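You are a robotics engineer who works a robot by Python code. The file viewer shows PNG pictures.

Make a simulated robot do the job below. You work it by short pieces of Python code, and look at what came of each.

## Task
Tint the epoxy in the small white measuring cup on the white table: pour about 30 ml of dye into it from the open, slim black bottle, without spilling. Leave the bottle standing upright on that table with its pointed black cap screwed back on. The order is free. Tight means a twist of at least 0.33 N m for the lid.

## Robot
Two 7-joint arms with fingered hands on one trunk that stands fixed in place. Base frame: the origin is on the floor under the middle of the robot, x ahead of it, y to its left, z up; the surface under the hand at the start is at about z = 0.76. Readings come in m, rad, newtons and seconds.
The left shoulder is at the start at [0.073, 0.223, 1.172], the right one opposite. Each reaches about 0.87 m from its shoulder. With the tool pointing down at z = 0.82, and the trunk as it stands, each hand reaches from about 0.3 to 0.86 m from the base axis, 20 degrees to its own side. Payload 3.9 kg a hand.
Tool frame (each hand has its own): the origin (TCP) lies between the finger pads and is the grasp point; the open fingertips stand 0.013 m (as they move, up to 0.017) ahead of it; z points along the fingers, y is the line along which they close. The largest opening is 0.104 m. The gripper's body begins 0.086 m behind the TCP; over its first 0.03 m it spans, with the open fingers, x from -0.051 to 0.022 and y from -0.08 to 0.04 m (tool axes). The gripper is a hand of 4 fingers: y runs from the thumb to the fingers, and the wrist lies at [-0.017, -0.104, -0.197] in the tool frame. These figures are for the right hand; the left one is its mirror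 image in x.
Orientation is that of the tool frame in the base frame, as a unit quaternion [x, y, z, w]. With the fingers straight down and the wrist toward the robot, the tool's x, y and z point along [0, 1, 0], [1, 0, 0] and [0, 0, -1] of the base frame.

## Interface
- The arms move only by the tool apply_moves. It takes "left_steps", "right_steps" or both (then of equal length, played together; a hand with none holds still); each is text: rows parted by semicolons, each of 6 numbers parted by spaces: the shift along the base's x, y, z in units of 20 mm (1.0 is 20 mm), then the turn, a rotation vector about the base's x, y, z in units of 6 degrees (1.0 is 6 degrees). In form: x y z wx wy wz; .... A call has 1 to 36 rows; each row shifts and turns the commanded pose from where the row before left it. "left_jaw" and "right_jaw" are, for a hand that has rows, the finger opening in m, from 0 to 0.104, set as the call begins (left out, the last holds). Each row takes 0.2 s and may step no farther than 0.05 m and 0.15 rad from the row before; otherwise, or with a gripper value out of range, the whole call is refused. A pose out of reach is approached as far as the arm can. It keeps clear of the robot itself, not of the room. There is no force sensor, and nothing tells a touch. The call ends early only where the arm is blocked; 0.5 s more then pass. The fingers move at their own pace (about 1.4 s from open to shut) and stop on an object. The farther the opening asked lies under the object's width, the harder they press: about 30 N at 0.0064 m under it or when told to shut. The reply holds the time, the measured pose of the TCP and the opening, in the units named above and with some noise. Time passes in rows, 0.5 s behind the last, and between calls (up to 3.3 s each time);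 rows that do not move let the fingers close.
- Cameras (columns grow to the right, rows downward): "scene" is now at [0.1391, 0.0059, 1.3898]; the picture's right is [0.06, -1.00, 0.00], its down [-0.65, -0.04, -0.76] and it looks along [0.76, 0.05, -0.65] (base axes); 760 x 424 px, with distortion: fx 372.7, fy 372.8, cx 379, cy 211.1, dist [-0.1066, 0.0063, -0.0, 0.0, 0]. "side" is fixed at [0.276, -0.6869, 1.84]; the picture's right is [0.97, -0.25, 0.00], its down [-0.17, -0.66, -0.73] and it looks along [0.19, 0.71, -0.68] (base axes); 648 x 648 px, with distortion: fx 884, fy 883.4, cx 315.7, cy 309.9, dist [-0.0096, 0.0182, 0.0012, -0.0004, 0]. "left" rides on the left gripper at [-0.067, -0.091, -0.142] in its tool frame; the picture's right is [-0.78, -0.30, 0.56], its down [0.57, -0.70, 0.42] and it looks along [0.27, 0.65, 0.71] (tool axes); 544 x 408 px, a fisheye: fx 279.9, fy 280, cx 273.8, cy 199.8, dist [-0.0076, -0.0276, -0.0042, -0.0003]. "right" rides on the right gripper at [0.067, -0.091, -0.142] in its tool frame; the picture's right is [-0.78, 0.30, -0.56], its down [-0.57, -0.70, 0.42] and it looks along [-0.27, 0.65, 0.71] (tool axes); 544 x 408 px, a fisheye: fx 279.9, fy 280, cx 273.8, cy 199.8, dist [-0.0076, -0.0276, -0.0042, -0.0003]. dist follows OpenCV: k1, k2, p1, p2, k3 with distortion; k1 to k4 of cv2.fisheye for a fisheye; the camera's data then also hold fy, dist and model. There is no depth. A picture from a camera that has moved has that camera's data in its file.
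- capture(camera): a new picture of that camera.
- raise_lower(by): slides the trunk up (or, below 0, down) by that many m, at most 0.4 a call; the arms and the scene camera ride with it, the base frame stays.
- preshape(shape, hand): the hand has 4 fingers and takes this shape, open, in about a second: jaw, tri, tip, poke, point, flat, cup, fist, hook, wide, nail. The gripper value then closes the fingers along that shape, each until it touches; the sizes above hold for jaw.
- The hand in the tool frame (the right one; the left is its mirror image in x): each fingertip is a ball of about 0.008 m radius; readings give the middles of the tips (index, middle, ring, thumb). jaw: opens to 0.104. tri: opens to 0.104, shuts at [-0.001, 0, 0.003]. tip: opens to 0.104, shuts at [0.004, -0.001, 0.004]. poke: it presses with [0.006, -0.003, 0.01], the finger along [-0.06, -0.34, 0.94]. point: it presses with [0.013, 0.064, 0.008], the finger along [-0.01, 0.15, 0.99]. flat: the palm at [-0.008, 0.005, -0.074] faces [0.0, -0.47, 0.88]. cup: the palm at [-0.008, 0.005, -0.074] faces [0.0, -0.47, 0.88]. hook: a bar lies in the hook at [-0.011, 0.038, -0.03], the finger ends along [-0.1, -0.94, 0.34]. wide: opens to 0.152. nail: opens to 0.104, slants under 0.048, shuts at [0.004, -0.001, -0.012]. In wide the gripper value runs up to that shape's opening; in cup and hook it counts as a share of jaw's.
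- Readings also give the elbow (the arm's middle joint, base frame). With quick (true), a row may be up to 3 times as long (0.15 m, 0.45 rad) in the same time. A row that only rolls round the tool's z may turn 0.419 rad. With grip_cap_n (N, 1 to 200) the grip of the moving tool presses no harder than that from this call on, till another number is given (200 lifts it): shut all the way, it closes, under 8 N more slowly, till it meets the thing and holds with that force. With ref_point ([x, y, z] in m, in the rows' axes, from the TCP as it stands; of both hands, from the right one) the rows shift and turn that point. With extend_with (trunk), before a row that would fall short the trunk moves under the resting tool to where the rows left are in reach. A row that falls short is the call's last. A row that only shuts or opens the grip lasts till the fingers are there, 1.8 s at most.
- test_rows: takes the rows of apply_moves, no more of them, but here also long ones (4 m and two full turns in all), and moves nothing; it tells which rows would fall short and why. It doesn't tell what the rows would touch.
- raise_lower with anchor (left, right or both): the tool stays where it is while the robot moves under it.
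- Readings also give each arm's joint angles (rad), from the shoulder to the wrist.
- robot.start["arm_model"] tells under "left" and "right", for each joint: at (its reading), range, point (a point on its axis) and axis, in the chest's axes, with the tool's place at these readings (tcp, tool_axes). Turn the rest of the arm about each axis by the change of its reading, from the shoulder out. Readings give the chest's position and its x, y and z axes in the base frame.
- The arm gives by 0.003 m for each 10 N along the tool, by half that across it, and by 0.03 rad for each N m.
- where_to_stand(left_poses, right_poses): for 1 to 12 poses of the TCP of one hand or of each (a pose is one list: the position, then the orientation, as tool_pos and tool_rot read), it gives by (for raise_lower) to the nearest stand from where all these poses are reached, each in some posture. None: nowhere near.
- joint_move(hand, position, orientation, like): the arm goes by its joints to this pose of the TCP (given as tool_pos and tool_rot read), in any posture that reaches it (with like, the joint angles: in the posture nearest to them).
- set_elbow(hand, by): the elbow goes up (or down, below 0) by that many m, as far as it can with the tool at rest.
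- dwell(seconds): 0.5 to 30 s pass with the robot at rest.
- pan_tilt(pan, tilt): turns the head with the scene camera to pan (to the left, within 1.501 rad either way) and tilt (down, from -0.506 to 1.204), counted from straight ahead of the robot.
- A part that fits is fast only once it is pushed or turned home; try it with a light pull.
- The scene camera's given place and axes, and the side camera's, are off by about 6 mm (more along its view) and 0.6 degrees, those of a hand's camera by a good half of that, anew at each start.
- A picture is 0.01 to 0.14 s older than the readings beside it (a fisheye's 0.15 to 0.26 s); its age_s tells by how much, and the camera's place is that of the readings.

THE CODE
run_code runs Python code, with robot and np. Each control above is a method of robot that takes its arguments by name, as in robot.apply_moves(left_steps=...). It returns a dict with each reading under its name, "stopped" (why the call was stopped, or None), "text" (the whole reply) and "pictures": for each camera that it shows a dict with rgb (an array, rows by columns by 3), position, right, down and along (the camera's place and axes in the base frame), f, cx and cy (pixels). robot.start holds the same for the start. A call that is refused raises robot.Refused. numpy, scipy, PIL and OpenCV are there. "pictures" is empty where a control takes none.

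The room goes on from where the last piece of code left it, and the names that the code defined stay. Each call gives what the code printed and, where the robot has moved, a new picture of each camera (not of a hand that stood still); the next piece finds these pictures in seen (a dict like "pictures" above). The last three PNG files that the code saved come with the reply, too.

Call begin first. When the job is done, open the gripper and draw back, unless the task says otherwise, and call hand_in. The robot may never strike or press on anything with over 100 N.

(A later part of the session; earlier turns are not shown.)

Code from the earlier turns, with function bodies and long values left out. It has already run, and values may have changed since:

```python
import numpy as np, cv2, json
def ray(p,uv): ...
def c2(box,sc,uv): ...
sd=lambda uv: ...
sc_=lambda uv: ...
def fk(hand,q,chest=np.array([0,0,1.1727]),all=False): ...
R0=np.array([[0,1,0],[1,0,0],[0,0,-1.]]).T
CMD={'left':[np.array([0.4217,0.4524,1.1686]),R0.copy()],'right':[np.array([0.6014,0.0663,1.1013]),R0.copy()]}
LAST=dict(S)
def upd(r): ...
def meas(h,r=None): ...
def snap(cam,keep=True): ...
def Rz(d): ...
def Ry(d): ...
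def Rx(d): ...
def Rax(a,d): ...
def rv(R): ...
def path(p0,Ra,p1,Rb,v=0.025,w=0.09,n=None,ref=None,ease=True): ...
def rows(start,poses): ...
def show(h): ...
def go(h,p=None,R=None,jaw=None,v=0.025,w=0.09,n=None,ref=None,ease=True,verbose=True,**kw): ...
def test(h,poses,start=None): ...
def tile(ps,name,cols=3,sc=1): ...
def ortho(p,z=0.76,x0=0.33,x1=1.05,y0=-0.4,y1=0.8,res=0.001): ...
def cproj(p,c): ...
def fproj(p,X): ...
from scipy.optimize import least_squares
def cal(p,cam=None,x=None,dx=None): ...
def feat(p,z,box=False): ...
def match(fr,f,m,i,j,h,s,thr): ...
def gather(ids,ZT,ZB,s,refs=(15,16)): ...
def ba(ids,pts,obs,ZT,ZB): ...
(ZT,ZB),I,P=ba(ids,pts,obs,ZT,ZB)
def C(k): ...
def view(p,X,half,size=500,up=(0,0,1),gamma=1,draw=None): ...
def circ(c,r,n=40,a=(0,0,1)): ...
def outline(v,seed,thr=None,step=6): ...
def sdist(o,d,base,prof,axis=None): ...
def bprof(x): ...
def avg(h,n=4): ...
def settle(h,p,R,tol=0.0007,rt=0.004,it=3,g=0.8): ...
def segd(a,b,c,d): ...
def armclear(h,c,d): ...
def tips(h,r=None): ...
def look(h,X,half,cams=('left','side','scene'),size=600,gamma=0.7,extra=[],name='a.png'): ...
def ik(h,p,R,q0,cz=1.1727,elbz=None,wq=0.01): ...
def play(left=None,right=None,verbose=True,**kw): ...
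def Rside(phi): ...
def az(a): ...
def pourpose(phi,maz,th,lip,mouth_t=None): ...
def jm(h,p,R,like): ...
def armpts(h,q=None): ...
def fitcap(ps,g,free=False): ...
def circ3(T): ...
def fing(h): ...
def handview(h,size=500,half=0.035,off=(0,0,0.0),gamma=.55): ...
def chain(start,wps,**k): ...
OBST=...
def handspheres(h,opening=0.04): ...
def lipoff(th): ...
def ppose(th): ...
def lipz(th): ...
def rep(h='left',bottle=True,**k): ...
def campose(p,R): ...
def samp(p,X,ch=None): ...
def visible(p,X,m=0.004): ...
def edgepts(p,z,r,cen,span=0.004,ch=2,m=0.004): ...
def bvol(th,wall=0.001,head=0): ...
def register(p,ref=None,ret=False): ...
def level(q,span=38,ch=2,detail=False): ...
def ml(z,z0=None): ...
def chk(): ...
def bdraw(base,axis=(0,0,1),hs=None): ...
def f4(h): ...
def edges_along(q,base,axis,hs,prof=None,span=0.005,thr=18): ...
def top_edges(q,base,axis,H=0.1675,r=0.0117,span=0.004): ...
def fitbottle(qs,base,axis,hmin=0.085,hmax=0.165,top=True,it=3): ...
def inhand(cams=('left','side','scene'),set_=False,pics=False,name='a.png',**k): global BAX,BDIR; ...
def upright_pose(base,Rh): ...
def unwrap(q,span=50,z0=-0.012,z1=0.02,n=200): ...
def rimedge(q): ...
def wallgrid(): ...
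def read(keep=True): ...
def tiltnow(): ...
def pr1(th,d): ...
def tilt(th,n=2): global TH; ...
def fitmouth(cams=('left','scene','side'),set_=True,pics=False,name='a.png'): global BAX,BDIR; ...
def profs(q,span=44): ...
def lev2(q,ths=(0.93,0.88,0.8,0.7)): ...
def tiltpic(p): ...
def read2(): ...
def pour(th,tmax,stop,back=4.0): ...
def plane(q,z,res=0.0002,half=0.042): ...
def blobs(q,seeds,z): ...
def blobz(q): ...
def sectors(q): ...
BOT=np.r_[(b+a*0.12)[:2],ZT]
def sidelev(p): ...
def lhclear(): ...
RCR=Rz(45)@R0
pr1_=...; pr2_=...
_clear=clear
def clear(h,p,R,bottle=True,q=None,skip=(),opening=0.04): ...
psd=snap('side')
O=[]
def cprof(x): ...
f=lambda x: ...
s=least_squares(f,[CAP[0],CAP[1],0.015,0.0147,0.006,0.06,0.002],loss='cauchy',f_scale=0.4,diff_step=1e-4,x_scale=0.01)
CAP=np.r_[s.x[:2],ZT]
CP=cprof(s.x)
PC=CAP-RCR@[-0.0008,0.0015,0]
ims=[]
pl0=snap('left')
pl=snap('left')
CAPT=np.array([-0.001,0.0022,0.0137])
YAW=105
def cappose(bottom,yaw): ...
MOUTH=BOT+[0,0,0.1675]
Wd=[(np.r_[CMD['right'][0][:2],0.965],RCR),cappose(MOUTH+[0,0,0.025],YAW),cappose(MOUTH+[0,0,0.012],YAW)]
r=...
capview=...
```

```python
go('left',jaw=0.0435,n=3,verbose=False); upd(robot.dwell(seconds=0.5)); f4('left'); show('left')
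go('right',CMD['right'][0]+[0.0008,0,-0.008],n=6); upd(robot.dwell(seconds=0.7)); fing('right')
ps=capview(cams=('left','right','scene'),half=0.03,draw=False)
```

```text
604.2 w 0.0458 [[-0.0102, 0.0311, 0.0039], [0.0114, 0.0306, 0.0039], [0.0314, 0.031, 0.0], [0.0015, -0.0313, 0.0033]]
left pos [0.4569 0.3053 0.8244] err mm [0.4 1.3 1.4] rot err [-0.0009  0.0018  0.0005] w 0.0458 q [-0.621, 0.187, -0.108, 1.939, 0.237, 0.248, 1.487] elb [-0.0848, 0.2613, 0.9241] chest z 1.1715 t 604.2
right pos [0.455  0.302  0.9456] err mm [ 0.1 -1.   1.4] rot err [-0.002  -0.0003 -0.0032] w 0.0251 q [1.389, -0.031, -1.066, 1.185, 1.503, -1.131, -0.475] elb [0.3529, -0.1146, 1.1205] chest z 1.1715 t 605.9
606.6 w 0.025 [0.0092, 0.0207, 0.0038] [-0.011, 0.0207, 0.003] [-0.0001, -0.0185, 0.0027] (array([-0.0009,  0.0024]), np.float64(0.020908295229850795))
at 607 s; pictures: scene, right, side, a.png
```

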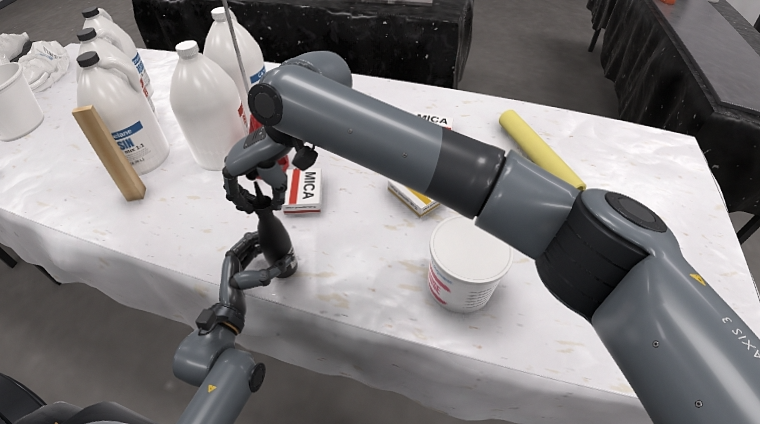

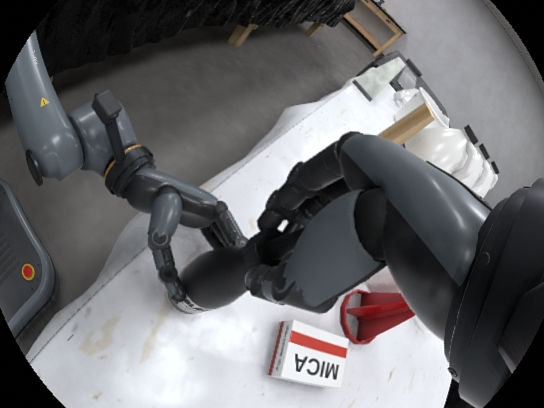

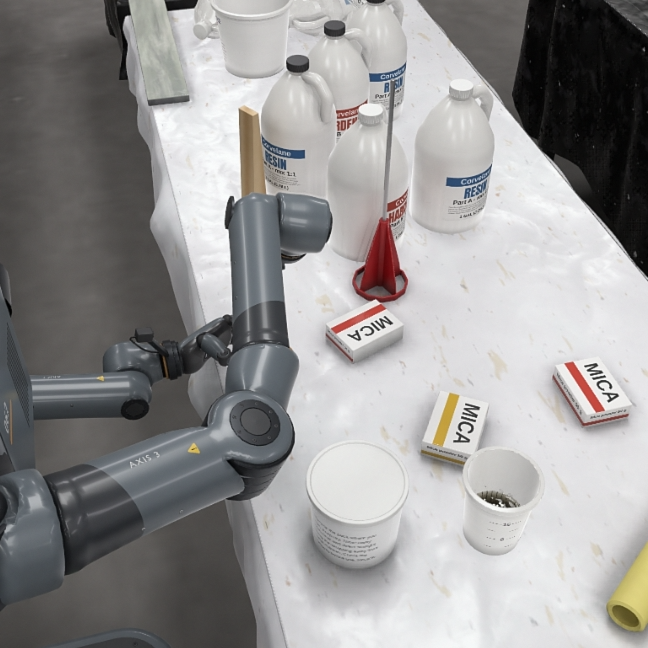

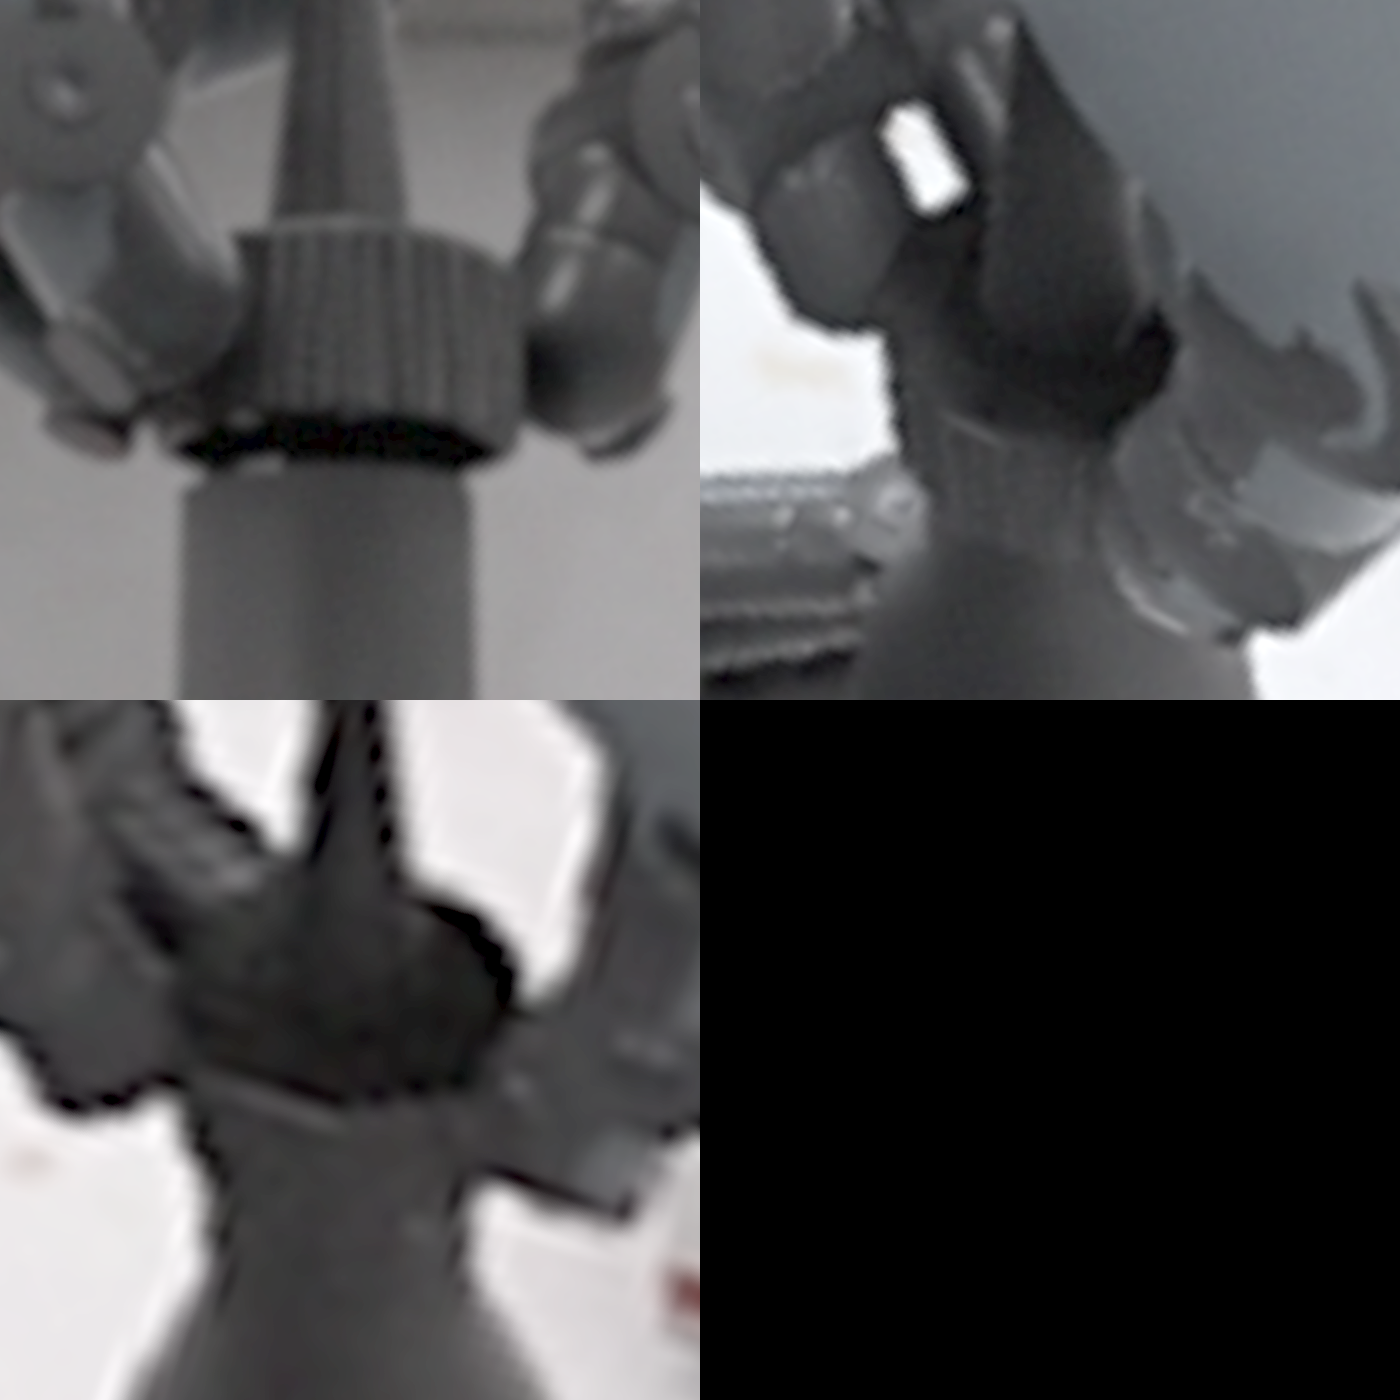

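```python
go('right',CMD['right'][0]+[0,0.0011,-0.004],n=4); upd(robot.dwell(seconds=0.6))
p1=C(snap('left')); s1=C(snap('scene'))
go('right',CMD['right'][0]+[0,0,-0.004],n=4); upd(robot.dwell(seconds=0.6)); fing('right'); show('left')
p2=C(snap('left')); s2=C(snap('scene'))
tile([view(q,MOUTH+[0,0,0.008],0.03,700,gamma=.6) for q in (p1,p2,s1,s2)],'a.png',cols=2)
```

```text
right pos [0.4547 0.305  0.9397] err mm [-0.2  0.9 -0.5] rot err [-0.002  -0.0003 -0.0032] w 0.025 q [1.428, -0.019, -1.112, 1.18, 1.562, -1.091, -0.473] elb [0.3592, -0.1131, 1.1254] chest z 1.1673 t 607.7
right pos [0.4546 0.3054 0.9359] err mm [-0.3  1.3 -0.3] rot err [-0.002  -0.0003 -0.0032] w 0.025 q [1.428, -0.019, -1.131, 1.173, 1.571, -1.075, -0.48] elb [0.3555, -0.1146, 1.1289] chest z 1.1707 t 609.3
609.9 w 0.025 [0.0092, 0.0207, 0.0038] [-0.011, 0.0207, 0.003] [-0.0001, -0.0185, 0.0027] (array([-0.0009,  0.0024]), np.float64(0.020908295229850795))
left pos [0.4568 0.3053 0.8244] err mm [0.3 1.3 1.4] rot err [-0.004   0.0013  0.0036] w 0.0459 q [-0.621, 0.187, -0.108, 1.941, 0.237, 0.246, 1.487] elb [-0.0866, 0.2589, 0.9246] chest z 1.1707 t 609.9
at 610 s; pictures: scene, right, side, a.png
```

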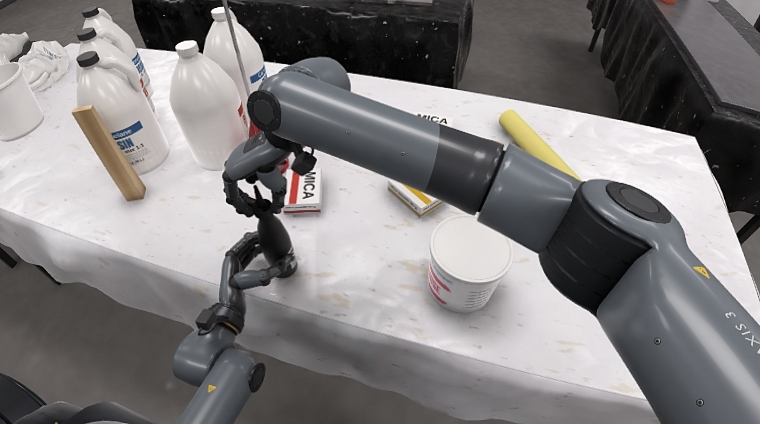

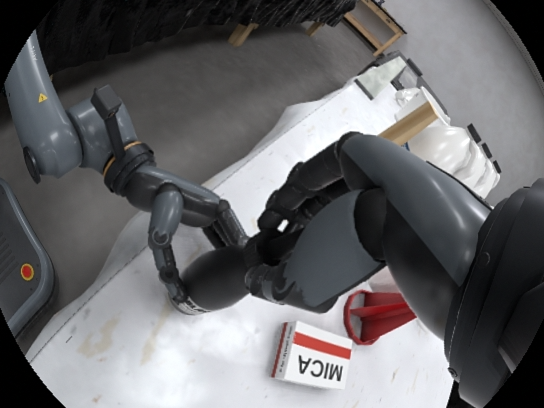

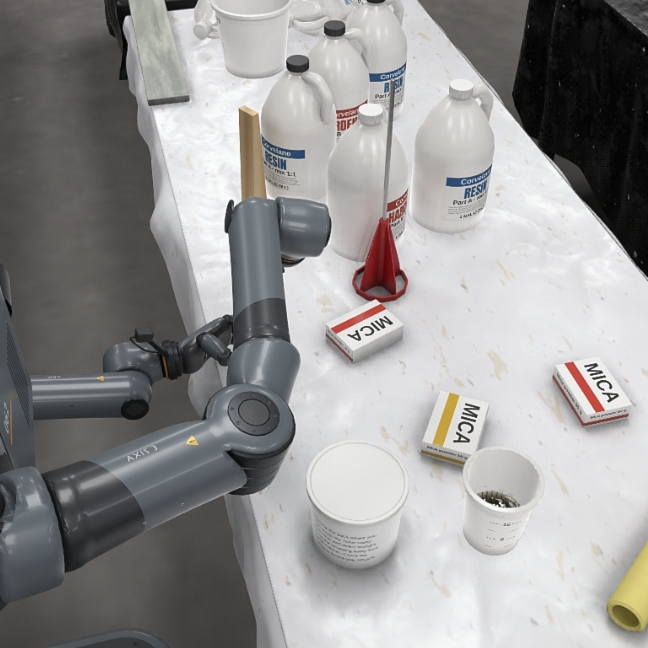

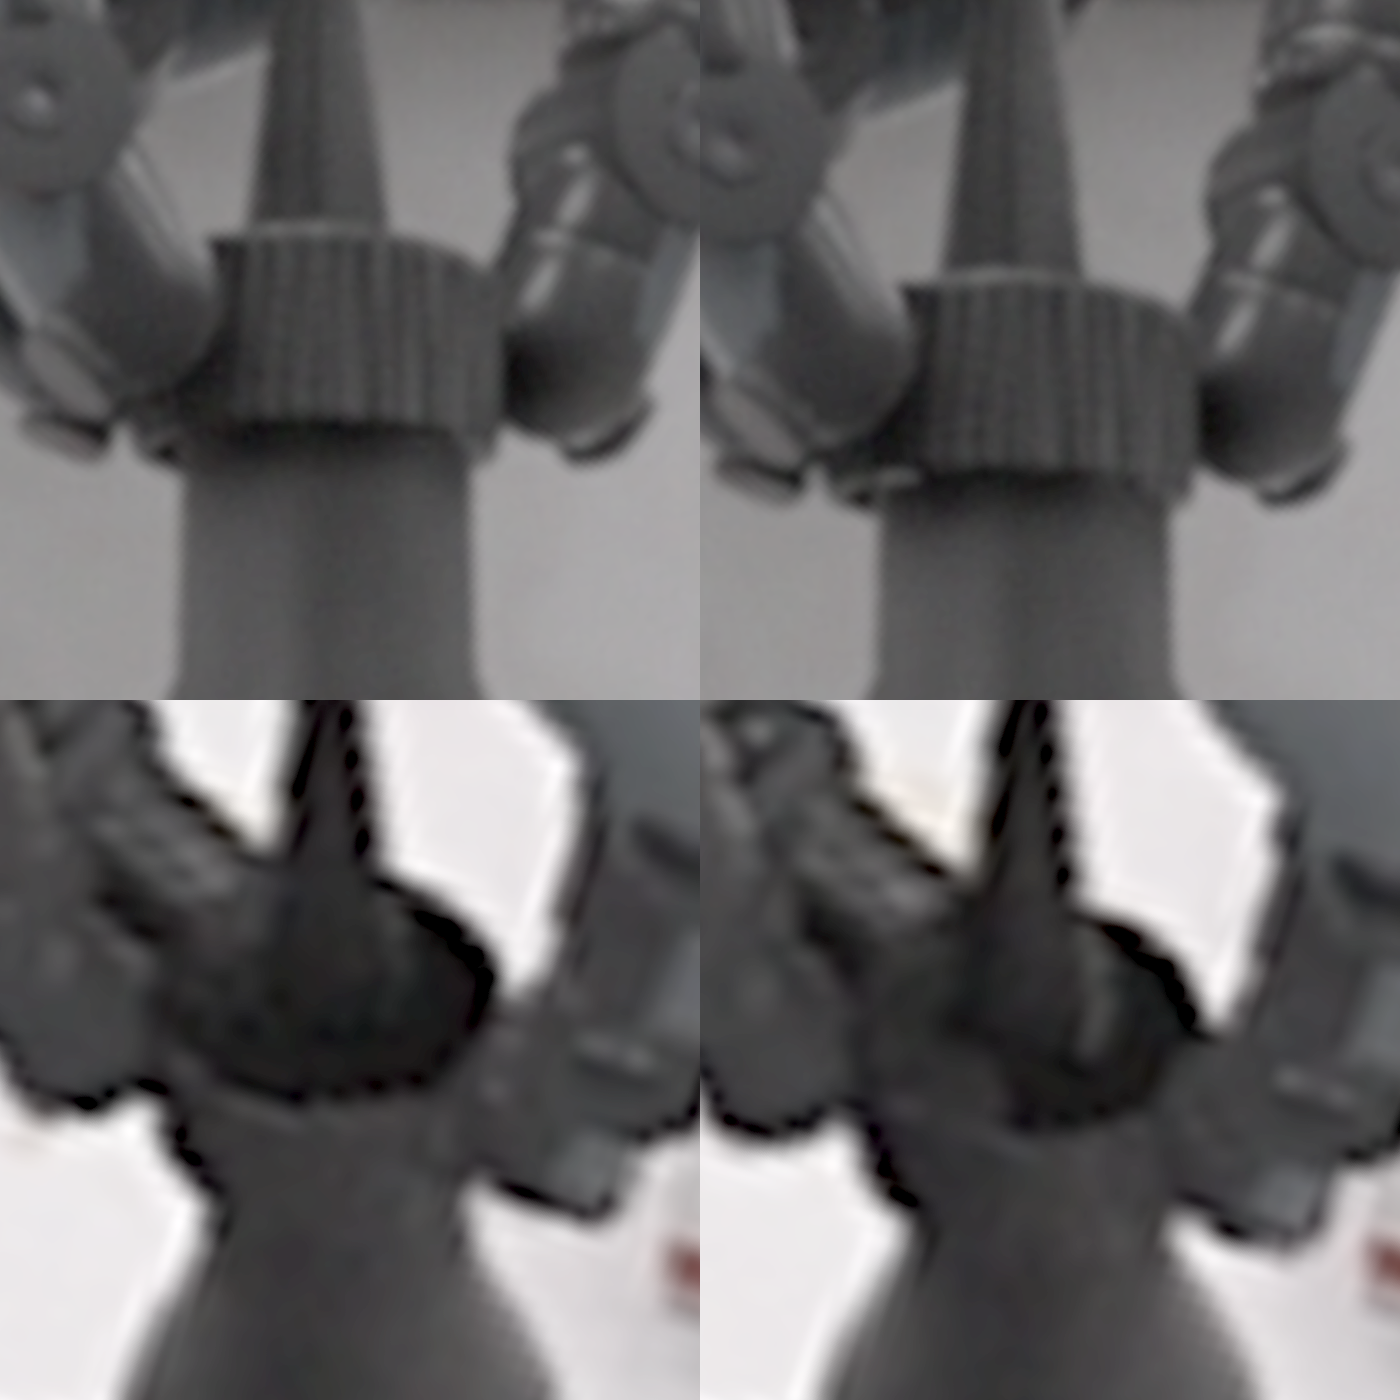

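```python
import inspect
print(CMD, BOT, MOUTH, CAPT)
show('left'); show('right')
```

```text
{'left': [array([0.4565, 0.304 , 0.823 ]), array([[ 0.    ,  0.5736,  0.8192],
       [ 0.    ,  0.8192, -0.5736],
       [-1.    ,  0.    ,  0.    ]])], 'right': [array([0.4549, 0.3041, 0.9362]), array([[-0.9659, -0.2588, -0.    ],
       [-0.2588,  0.9659, -0.    ],
       [-0.    ,  0.    , -1.    ]])]} [0.4545 0.3054 0.759 ] [0.4545 0.3054 0.9265] [-0.001   0.0022  0.0137]
left pos [0.4568 0.3053 0.8244] err mm [0.3 1.3 1.4] rot err [-0.004   0.0013  0.0036] w 0.0459 q [-0.621, 0.187, -0.108, 1.941, 0.237, 0.246, 1.487] elb [-0.0866, 0.2589, 0.9246] chest z 1.1707 t 609.9
right pos [0.4545 0.3056 0.936 ] err mm [-0.4  1.5 -0.2] rot err [-0.002  -0.0003 -0.0032] w 0.025 q [1.428, -0.019, -1.131, 1.173, 1.571, -1.075, -0.48] elb [0.3555, -0.1146, 1.1289] chest z 1.1707 t 609.9
at 610 s; pictures: none, as the robot has not moved
```

```python
ps=capview(cams=('left','scene','right','side'),half=0.035,name='a.png',draw=False)
```

```text
at 610 s; pictures: a.png
```

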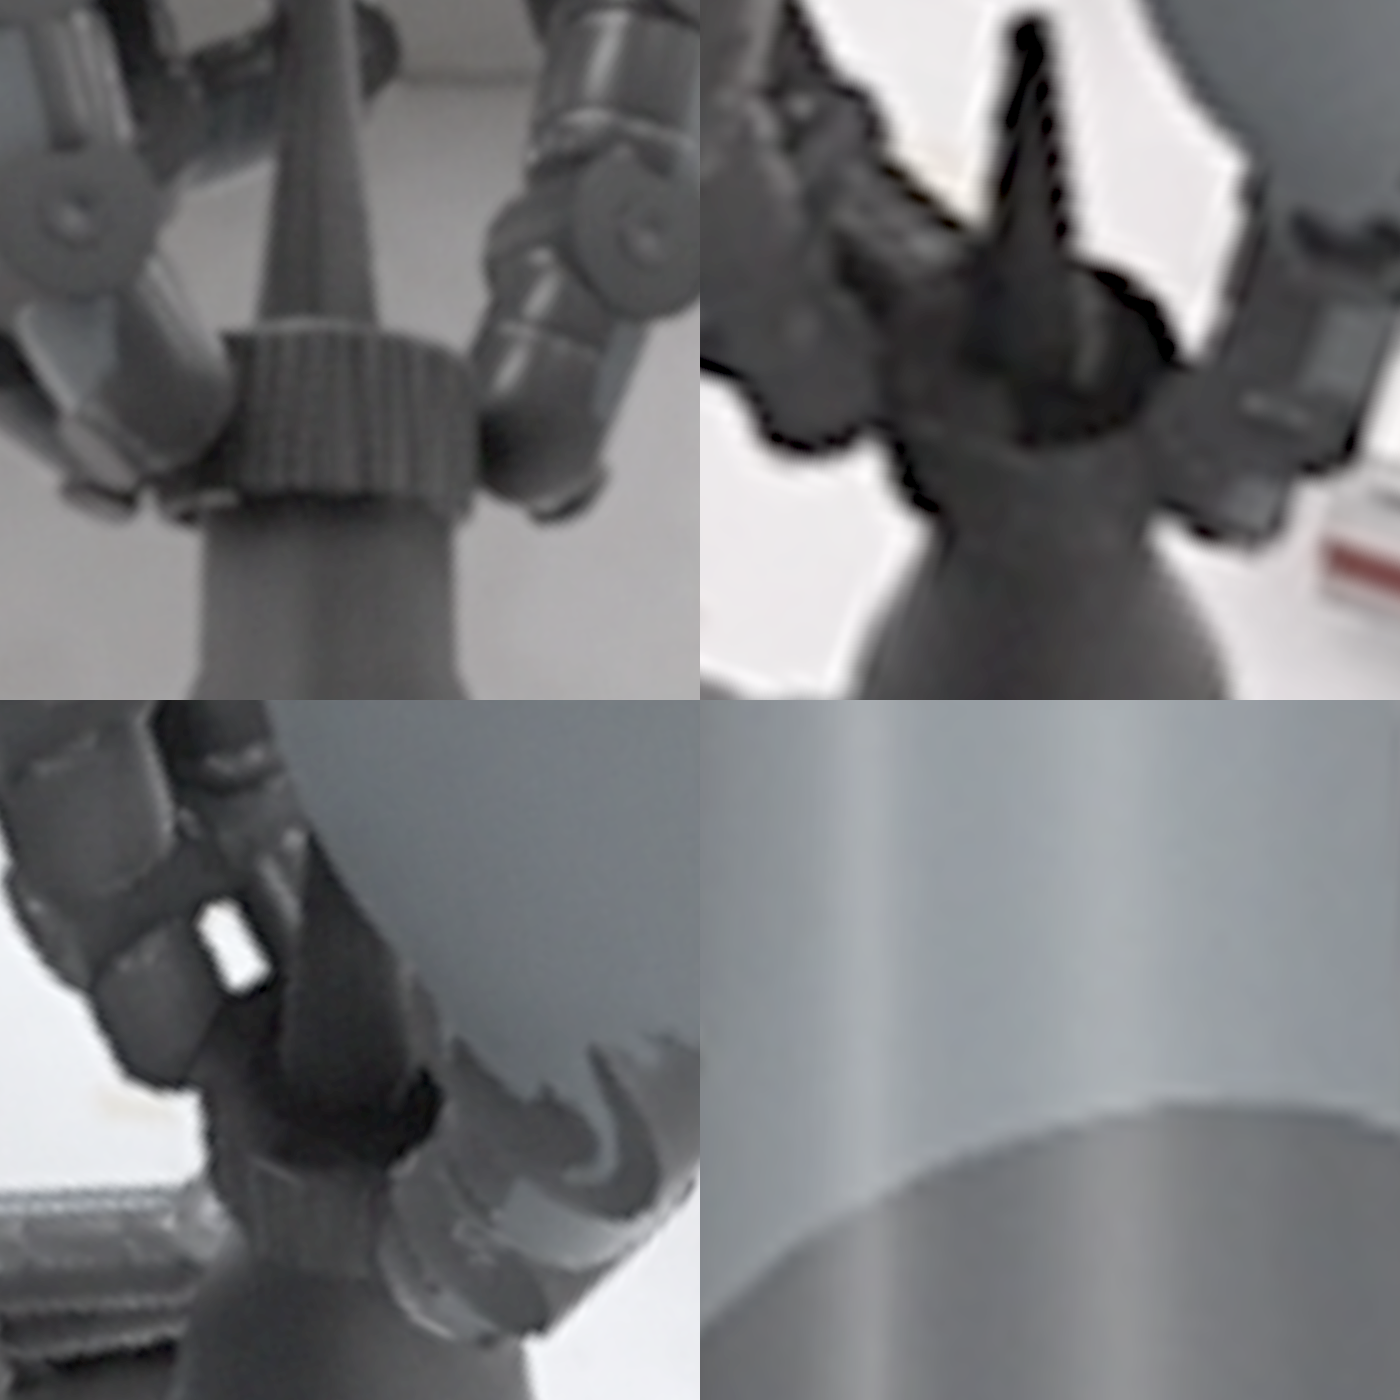

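```python
p=CMD['right'][0].copy()
for d in ([0,-0.0007,-0.0015],[0,0,-0.0015],[0,0,-0.0015]):
    p=p+np.array(d); go('right',p,n=3); 
show('left')
upd(robot.dwell(seconds=0.6))
ps=capview(cams=('left','scene'),half=0.035,name='a.png',draw=False)
```

```text
right pos [0.454  0.3056 0.9336] err mm [-0.9  2.2 -1.1] rot err [-0.002  -0.0003 -0.0032] w 0.025 q [1.424, -0.017, -1.133, 1.178, 1.569, -1.073, -0.48] elb [0.3556, -0.1157, 1.1317] chest z 1.1707 t 610.8
right pos [0.4545 0.3053 0.9325] err mm [-0.4  1.9 -0.7] rot err [-0.002  -0.0003 -0.0032] w 0.025 q [1.422, -0.019, -1.133, 1.175, 1.567, -1.072, -0.482] elb [0.3561, -0.1136, 1.1279] chest z 1.1707 t 611.6
right pos [0.4539 0.3047 0.9311] err mm [-1.   1.3 -0.6] rot err [-0.002  -0.0003 -0.0032] w 0.0257 q [1.417, -0.016, -1.136, 1.18, 1.566, -1.07, -0.482] elb [0.3568, -0.1165, 1.1273] chest z 1.1707 t 612.7
left pos [0.4568 0.3052 0.8245] err mm [0.3 1.2 1.5] rot err [-0.0054  0.0017  0.0022] w 0.046 q [-0.621, 0.185, -0.108, 1.941, 0.237, 0.246, 1.487] elb [-0.0866, 0.2589, 0.9246] chest z 1.1707 t 612.7
at 613 s; pictures: scene, right, side, a.png
```

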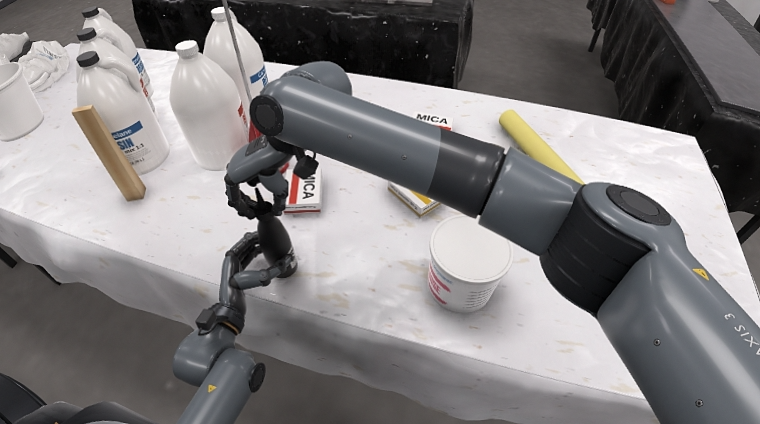

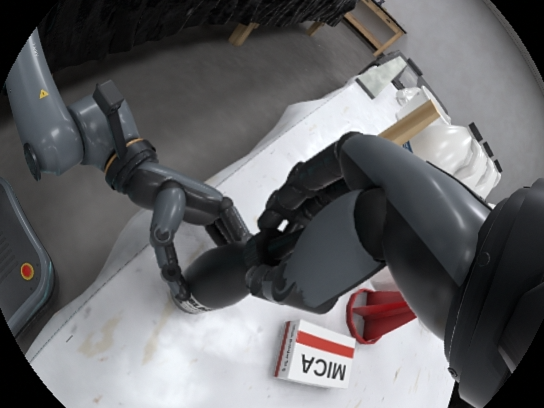

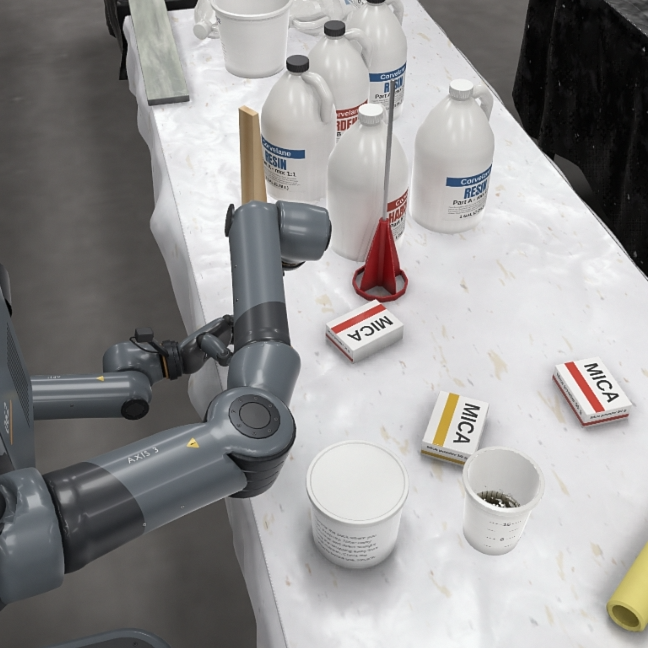

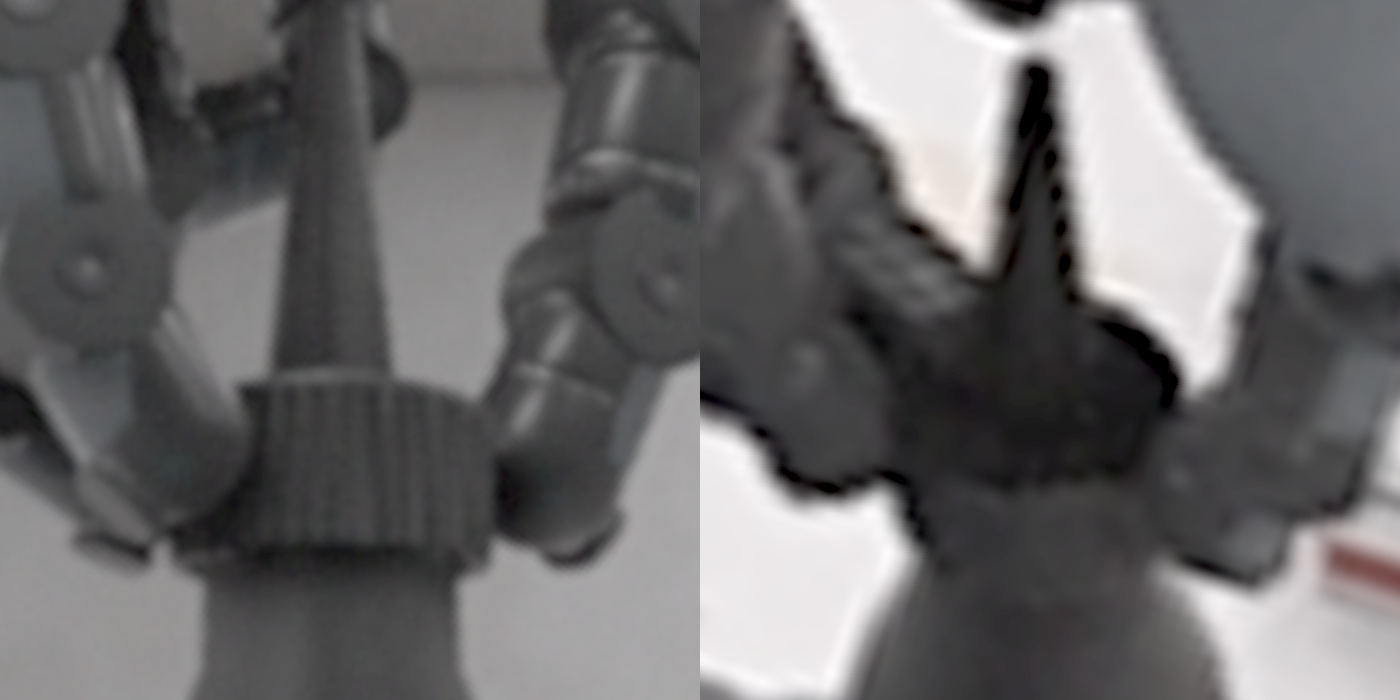

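```python
p=CMD['right'][0].copy()
for i in range(4):
    p=p+np.array([0,0,-0.001]); go('right',p,n=2)
    e=meas('right')[0][2]-p[2]
    if e>0.0012: break
show('left')
upd(robot.dwell(seconds=0.6))
ps=capview(cams=('left','scene'),half=0.035,name='a.png',draw=False)
```

```text
right pos [0.454  0.3049 0.9306] err mm [-0.9  1.5 -0.1] rot err [-0.002  -0.0003 -0.0032] w 0.0261 q [1.417, -0.017, -1.136, 1.176, 1.566, -1.068, -0.483] elb [0.3549, -0.1124, 1.1241] chest z 1.1707 t 614.2
right pos [0.4555 0.3039 0.9308] err mm [0.6 0.5 1.1] rot err [-0.002  -0.0003 -0.0032] w 0.0261 q [1.415, -0.019, -1.136, 1.176, 1.566, -1.068, -0.483] elb [0.3537, -0.1149, 1.1255] chest z 1.1707 t 615.1
right pos [0.4538 0.3048 0.9298] err mm [-1.1  1.4  1.1] rot err [ 0.      0.     -0.0032] w 0.0251 q [1.414, -0.016, -1.138, 1.182, 1.564, -1.066, -0.48] elb [0.3579, -0.1167, 1.1264] chest z 1.1707 t 616.0
right pos [0.454  0.305  0.9294] err mm [-0.9  1.6  1.7] rot err [ 0.      0.     -0.0032] w 0.0258 q [1.414, -0.017, -1.138, 1.178, 1.562, -1.066, -0.482] elb [0.3579, -0.1167, 1.1264] chest z 1.1707 t 616.9
left pos [0.4564 0.3052 0.8245] err mm [-0.1  1.2  1.5] rot err [-0.0018 -0.0009  0.0005] w 0.0462 q [-0.621, 0.187, -0.108, 1.941, 0.237, 0.248, 1.487] elb [-0.0842, 0.2603, 0.9232] chest z 1.1707 t 616.9
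at 617 s; pictures: scene, side, a.png
```

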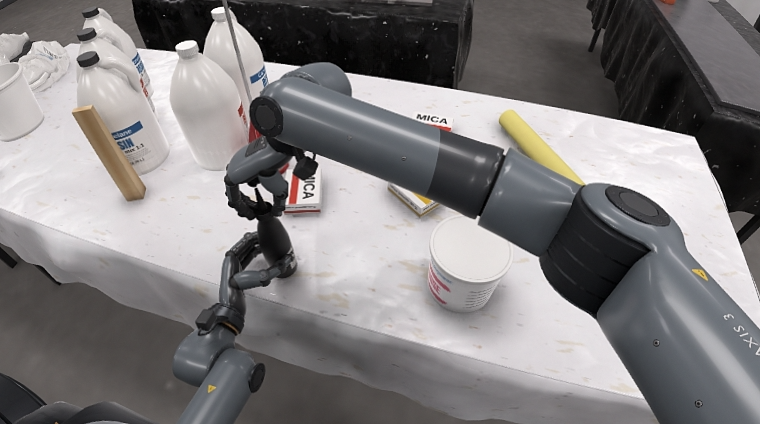

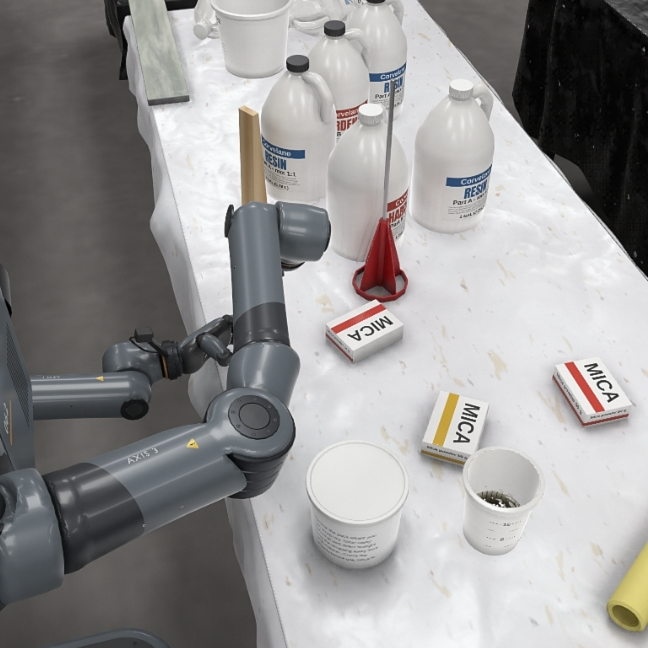

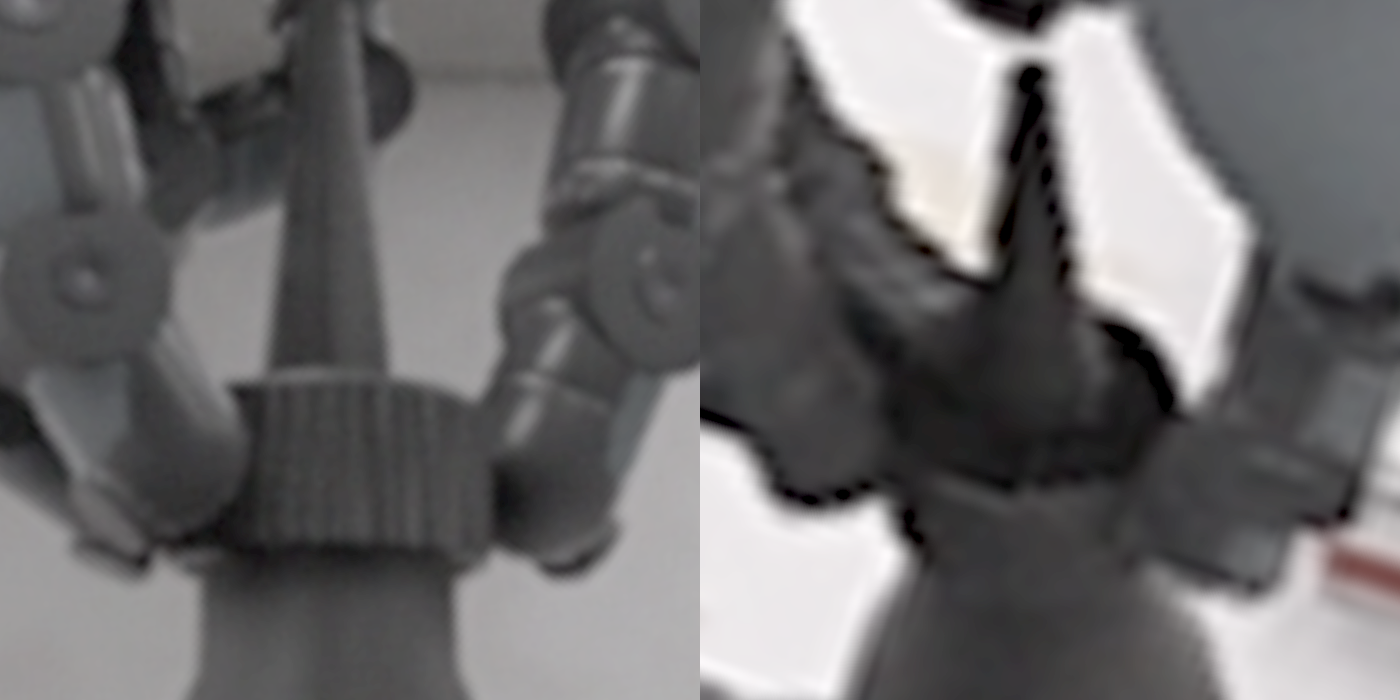

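```python
go('left',jaw=0.0403,n=3)
show('right')
p,R=CMD['right']; CB=p+R@CAPT; print('cmd cap bottom',CB, 'meas',meas('right')[0]+meas('right')[1]@CAPT)
def turn(y0,y1,cb,dz=0.0,step=5.0,jaw=None,verbose=True):
    n=max(1,int(np.ceil(abs(y1-y0)/step)))
    P=[cappose(np.array(cb)+[0,0,dz*(i+1)/n],y0+(y1-y0)*(i+1)/n) for i in range(n)]
    kw={} if jaw is None else {'right_jaw':jaw}
    return play(right=[list(x) for x in P],verbose=verbose,**kw)
turn(105,70,CB,dz=-0.0003); CB[2]-=0.0003
show('left')
upd(robot.dwell(seconds=0.6))
ps=capview(cams=('left','scene'),half=0.035,name='a.png',draw=False)
```

```text
left pos [0.457  0.3045 0.8232] err mm [0.5 0.5 0.2] rot err [-0.      0.      0.0022] w 0.0428 q [-0.623, 0.187, -0.108, 1.941, 0.237, 0.248, 1.487] elb [-0.084, 0.263, 0.9219] chest z 1.1707 t 618.6
right pos [0.4539 0.3051 0.9294] err mm [-1.   1.7  1.7] rot err [ 0.      0.     -0.0032] w 0.026 q [1.414, -0.017, -1.138, 1.178, 1.562, -1.066, -0.482] elb [0.3579, -0.1167, 1.1264] chest z 1.1707 t 618.6
cmd cap bottom [0.4553 0.3058 0.914 ] meas [0.4543 0.3075 0.9157]
right pos [0.4522 0.3058 0.93  ] err mm [-1.4  1.7  2.6] rot err [ 0.0079 -0.0014  0.0053] w 0.0245 q [1.382, 0.086, -1.3, 1.47, 1.038, -0.962, 0.494] elb [0.3624, -0.145, 1.1189] chest z 1.1721 t 620.5
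left pos [0.4571 0.3042 0.8232] err mm [0.6 0.2 0.2] rot err [-0.0013  0.0004  0.    ] w 0.0439 q [-0.62, 0.188, -0.11, 1.934, 0.239, 0.253, 1.487] elb [-0.0838, 0.2617, 0.9269] chest z 1.1721 t 620.5
at 621 s; pictures: scene, right, side, a.png
```

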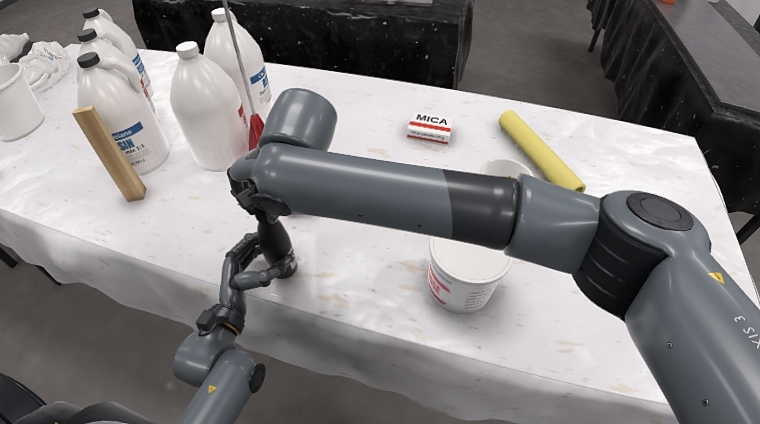

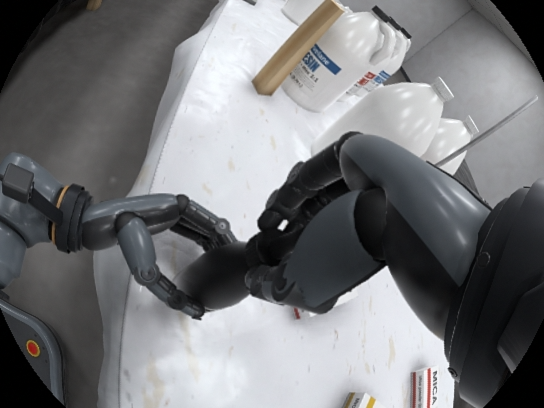

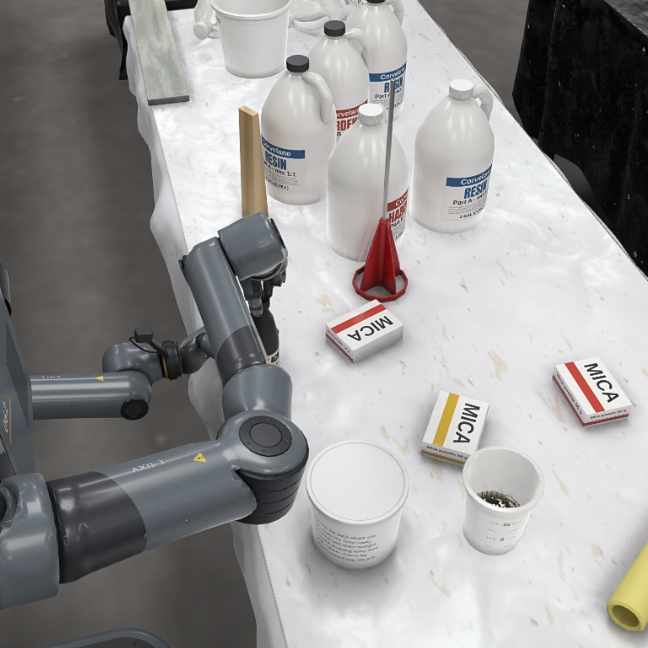

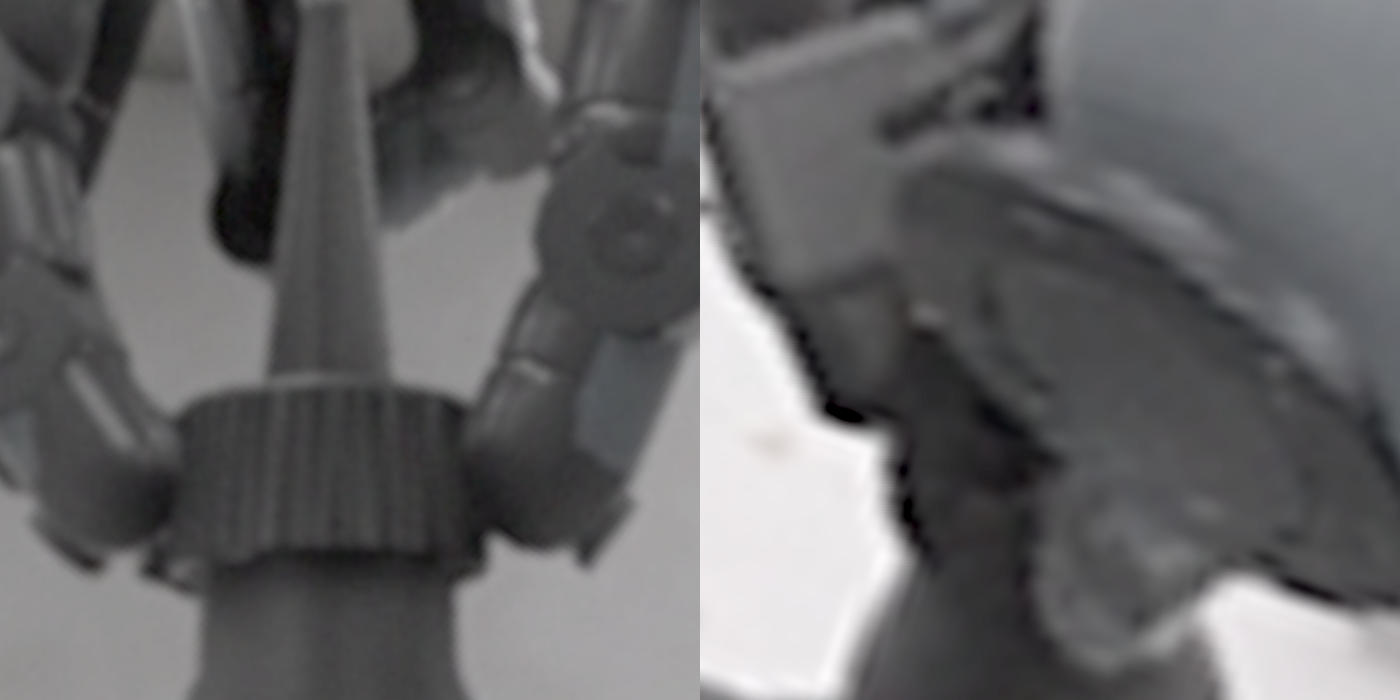

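```python
L=[C(snap('left'))]
turn(70,35,CB,dz=-0.0002); CB[2]-=0.0002
show('left'); upd(robot.dwell(seconds=0.6)); L.append(C(snap('left')))
turn(35,0,CB,dz=-0.0002); CB[2]-=0.0002
show('left'); upd(robot.dwell(seconds=0.6)); L.append(C(snap('left')))
tile([view(q,MOUTH+[0,0,0.012],0.035,700,gamma=.6) for q in L[1:]],'a.png',cols=2)
```

```text
right pos [0.452  0.3051 0.9292] err mm [-0.9 -0.3  2. ] rot err [ 0.0035 -0.0018  0.004 ] w 0.0259 q [1.382, -0.016, -1.347, 1.47, 0.705, -1.271, 1.223] elb [0.3537, -0.1211, 1.1087] chest z 1.1699 t 623.0
left pos [0.4575 0.3042 0.8232] err mm [1.  0.2 0.2] rot err [-0.0013  0.0004  0.    ] w 0.0442 q [-0.621, 0.187, -0.108, 1.941, 0.237, 0.248, 1.487] elb [-0.0827, 0.2586, 0.9238] chest z 1.1699 t 623.0
right pos [0.4521 0.308  0.9279] err mm [-1.   1.2  0.9] rot err [ 0.0014 -0.0042  0.    ] w 0.0241 q [1.737, -0.161, -1.553, 1.288, 1.03, -1.433, 1.908] elb [0.3336, -0.0552, 1.1885] chest z 1.1736 t 625.5
left pos [0.4571 0.3045 0.8231] err mm [0.6 0.5 0.1] rot err [-0.0004 -0.0013 -0.0009] w 0.0439 q [-0.62, 0.19, -0.112, 1.932, 0.244, 0.257, 1.48] elb [-0.0833, 0.2628, 0.9254] chest z 1.1736 t 625.5
at 626 s; pictures: scene, right, side, a.png
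```

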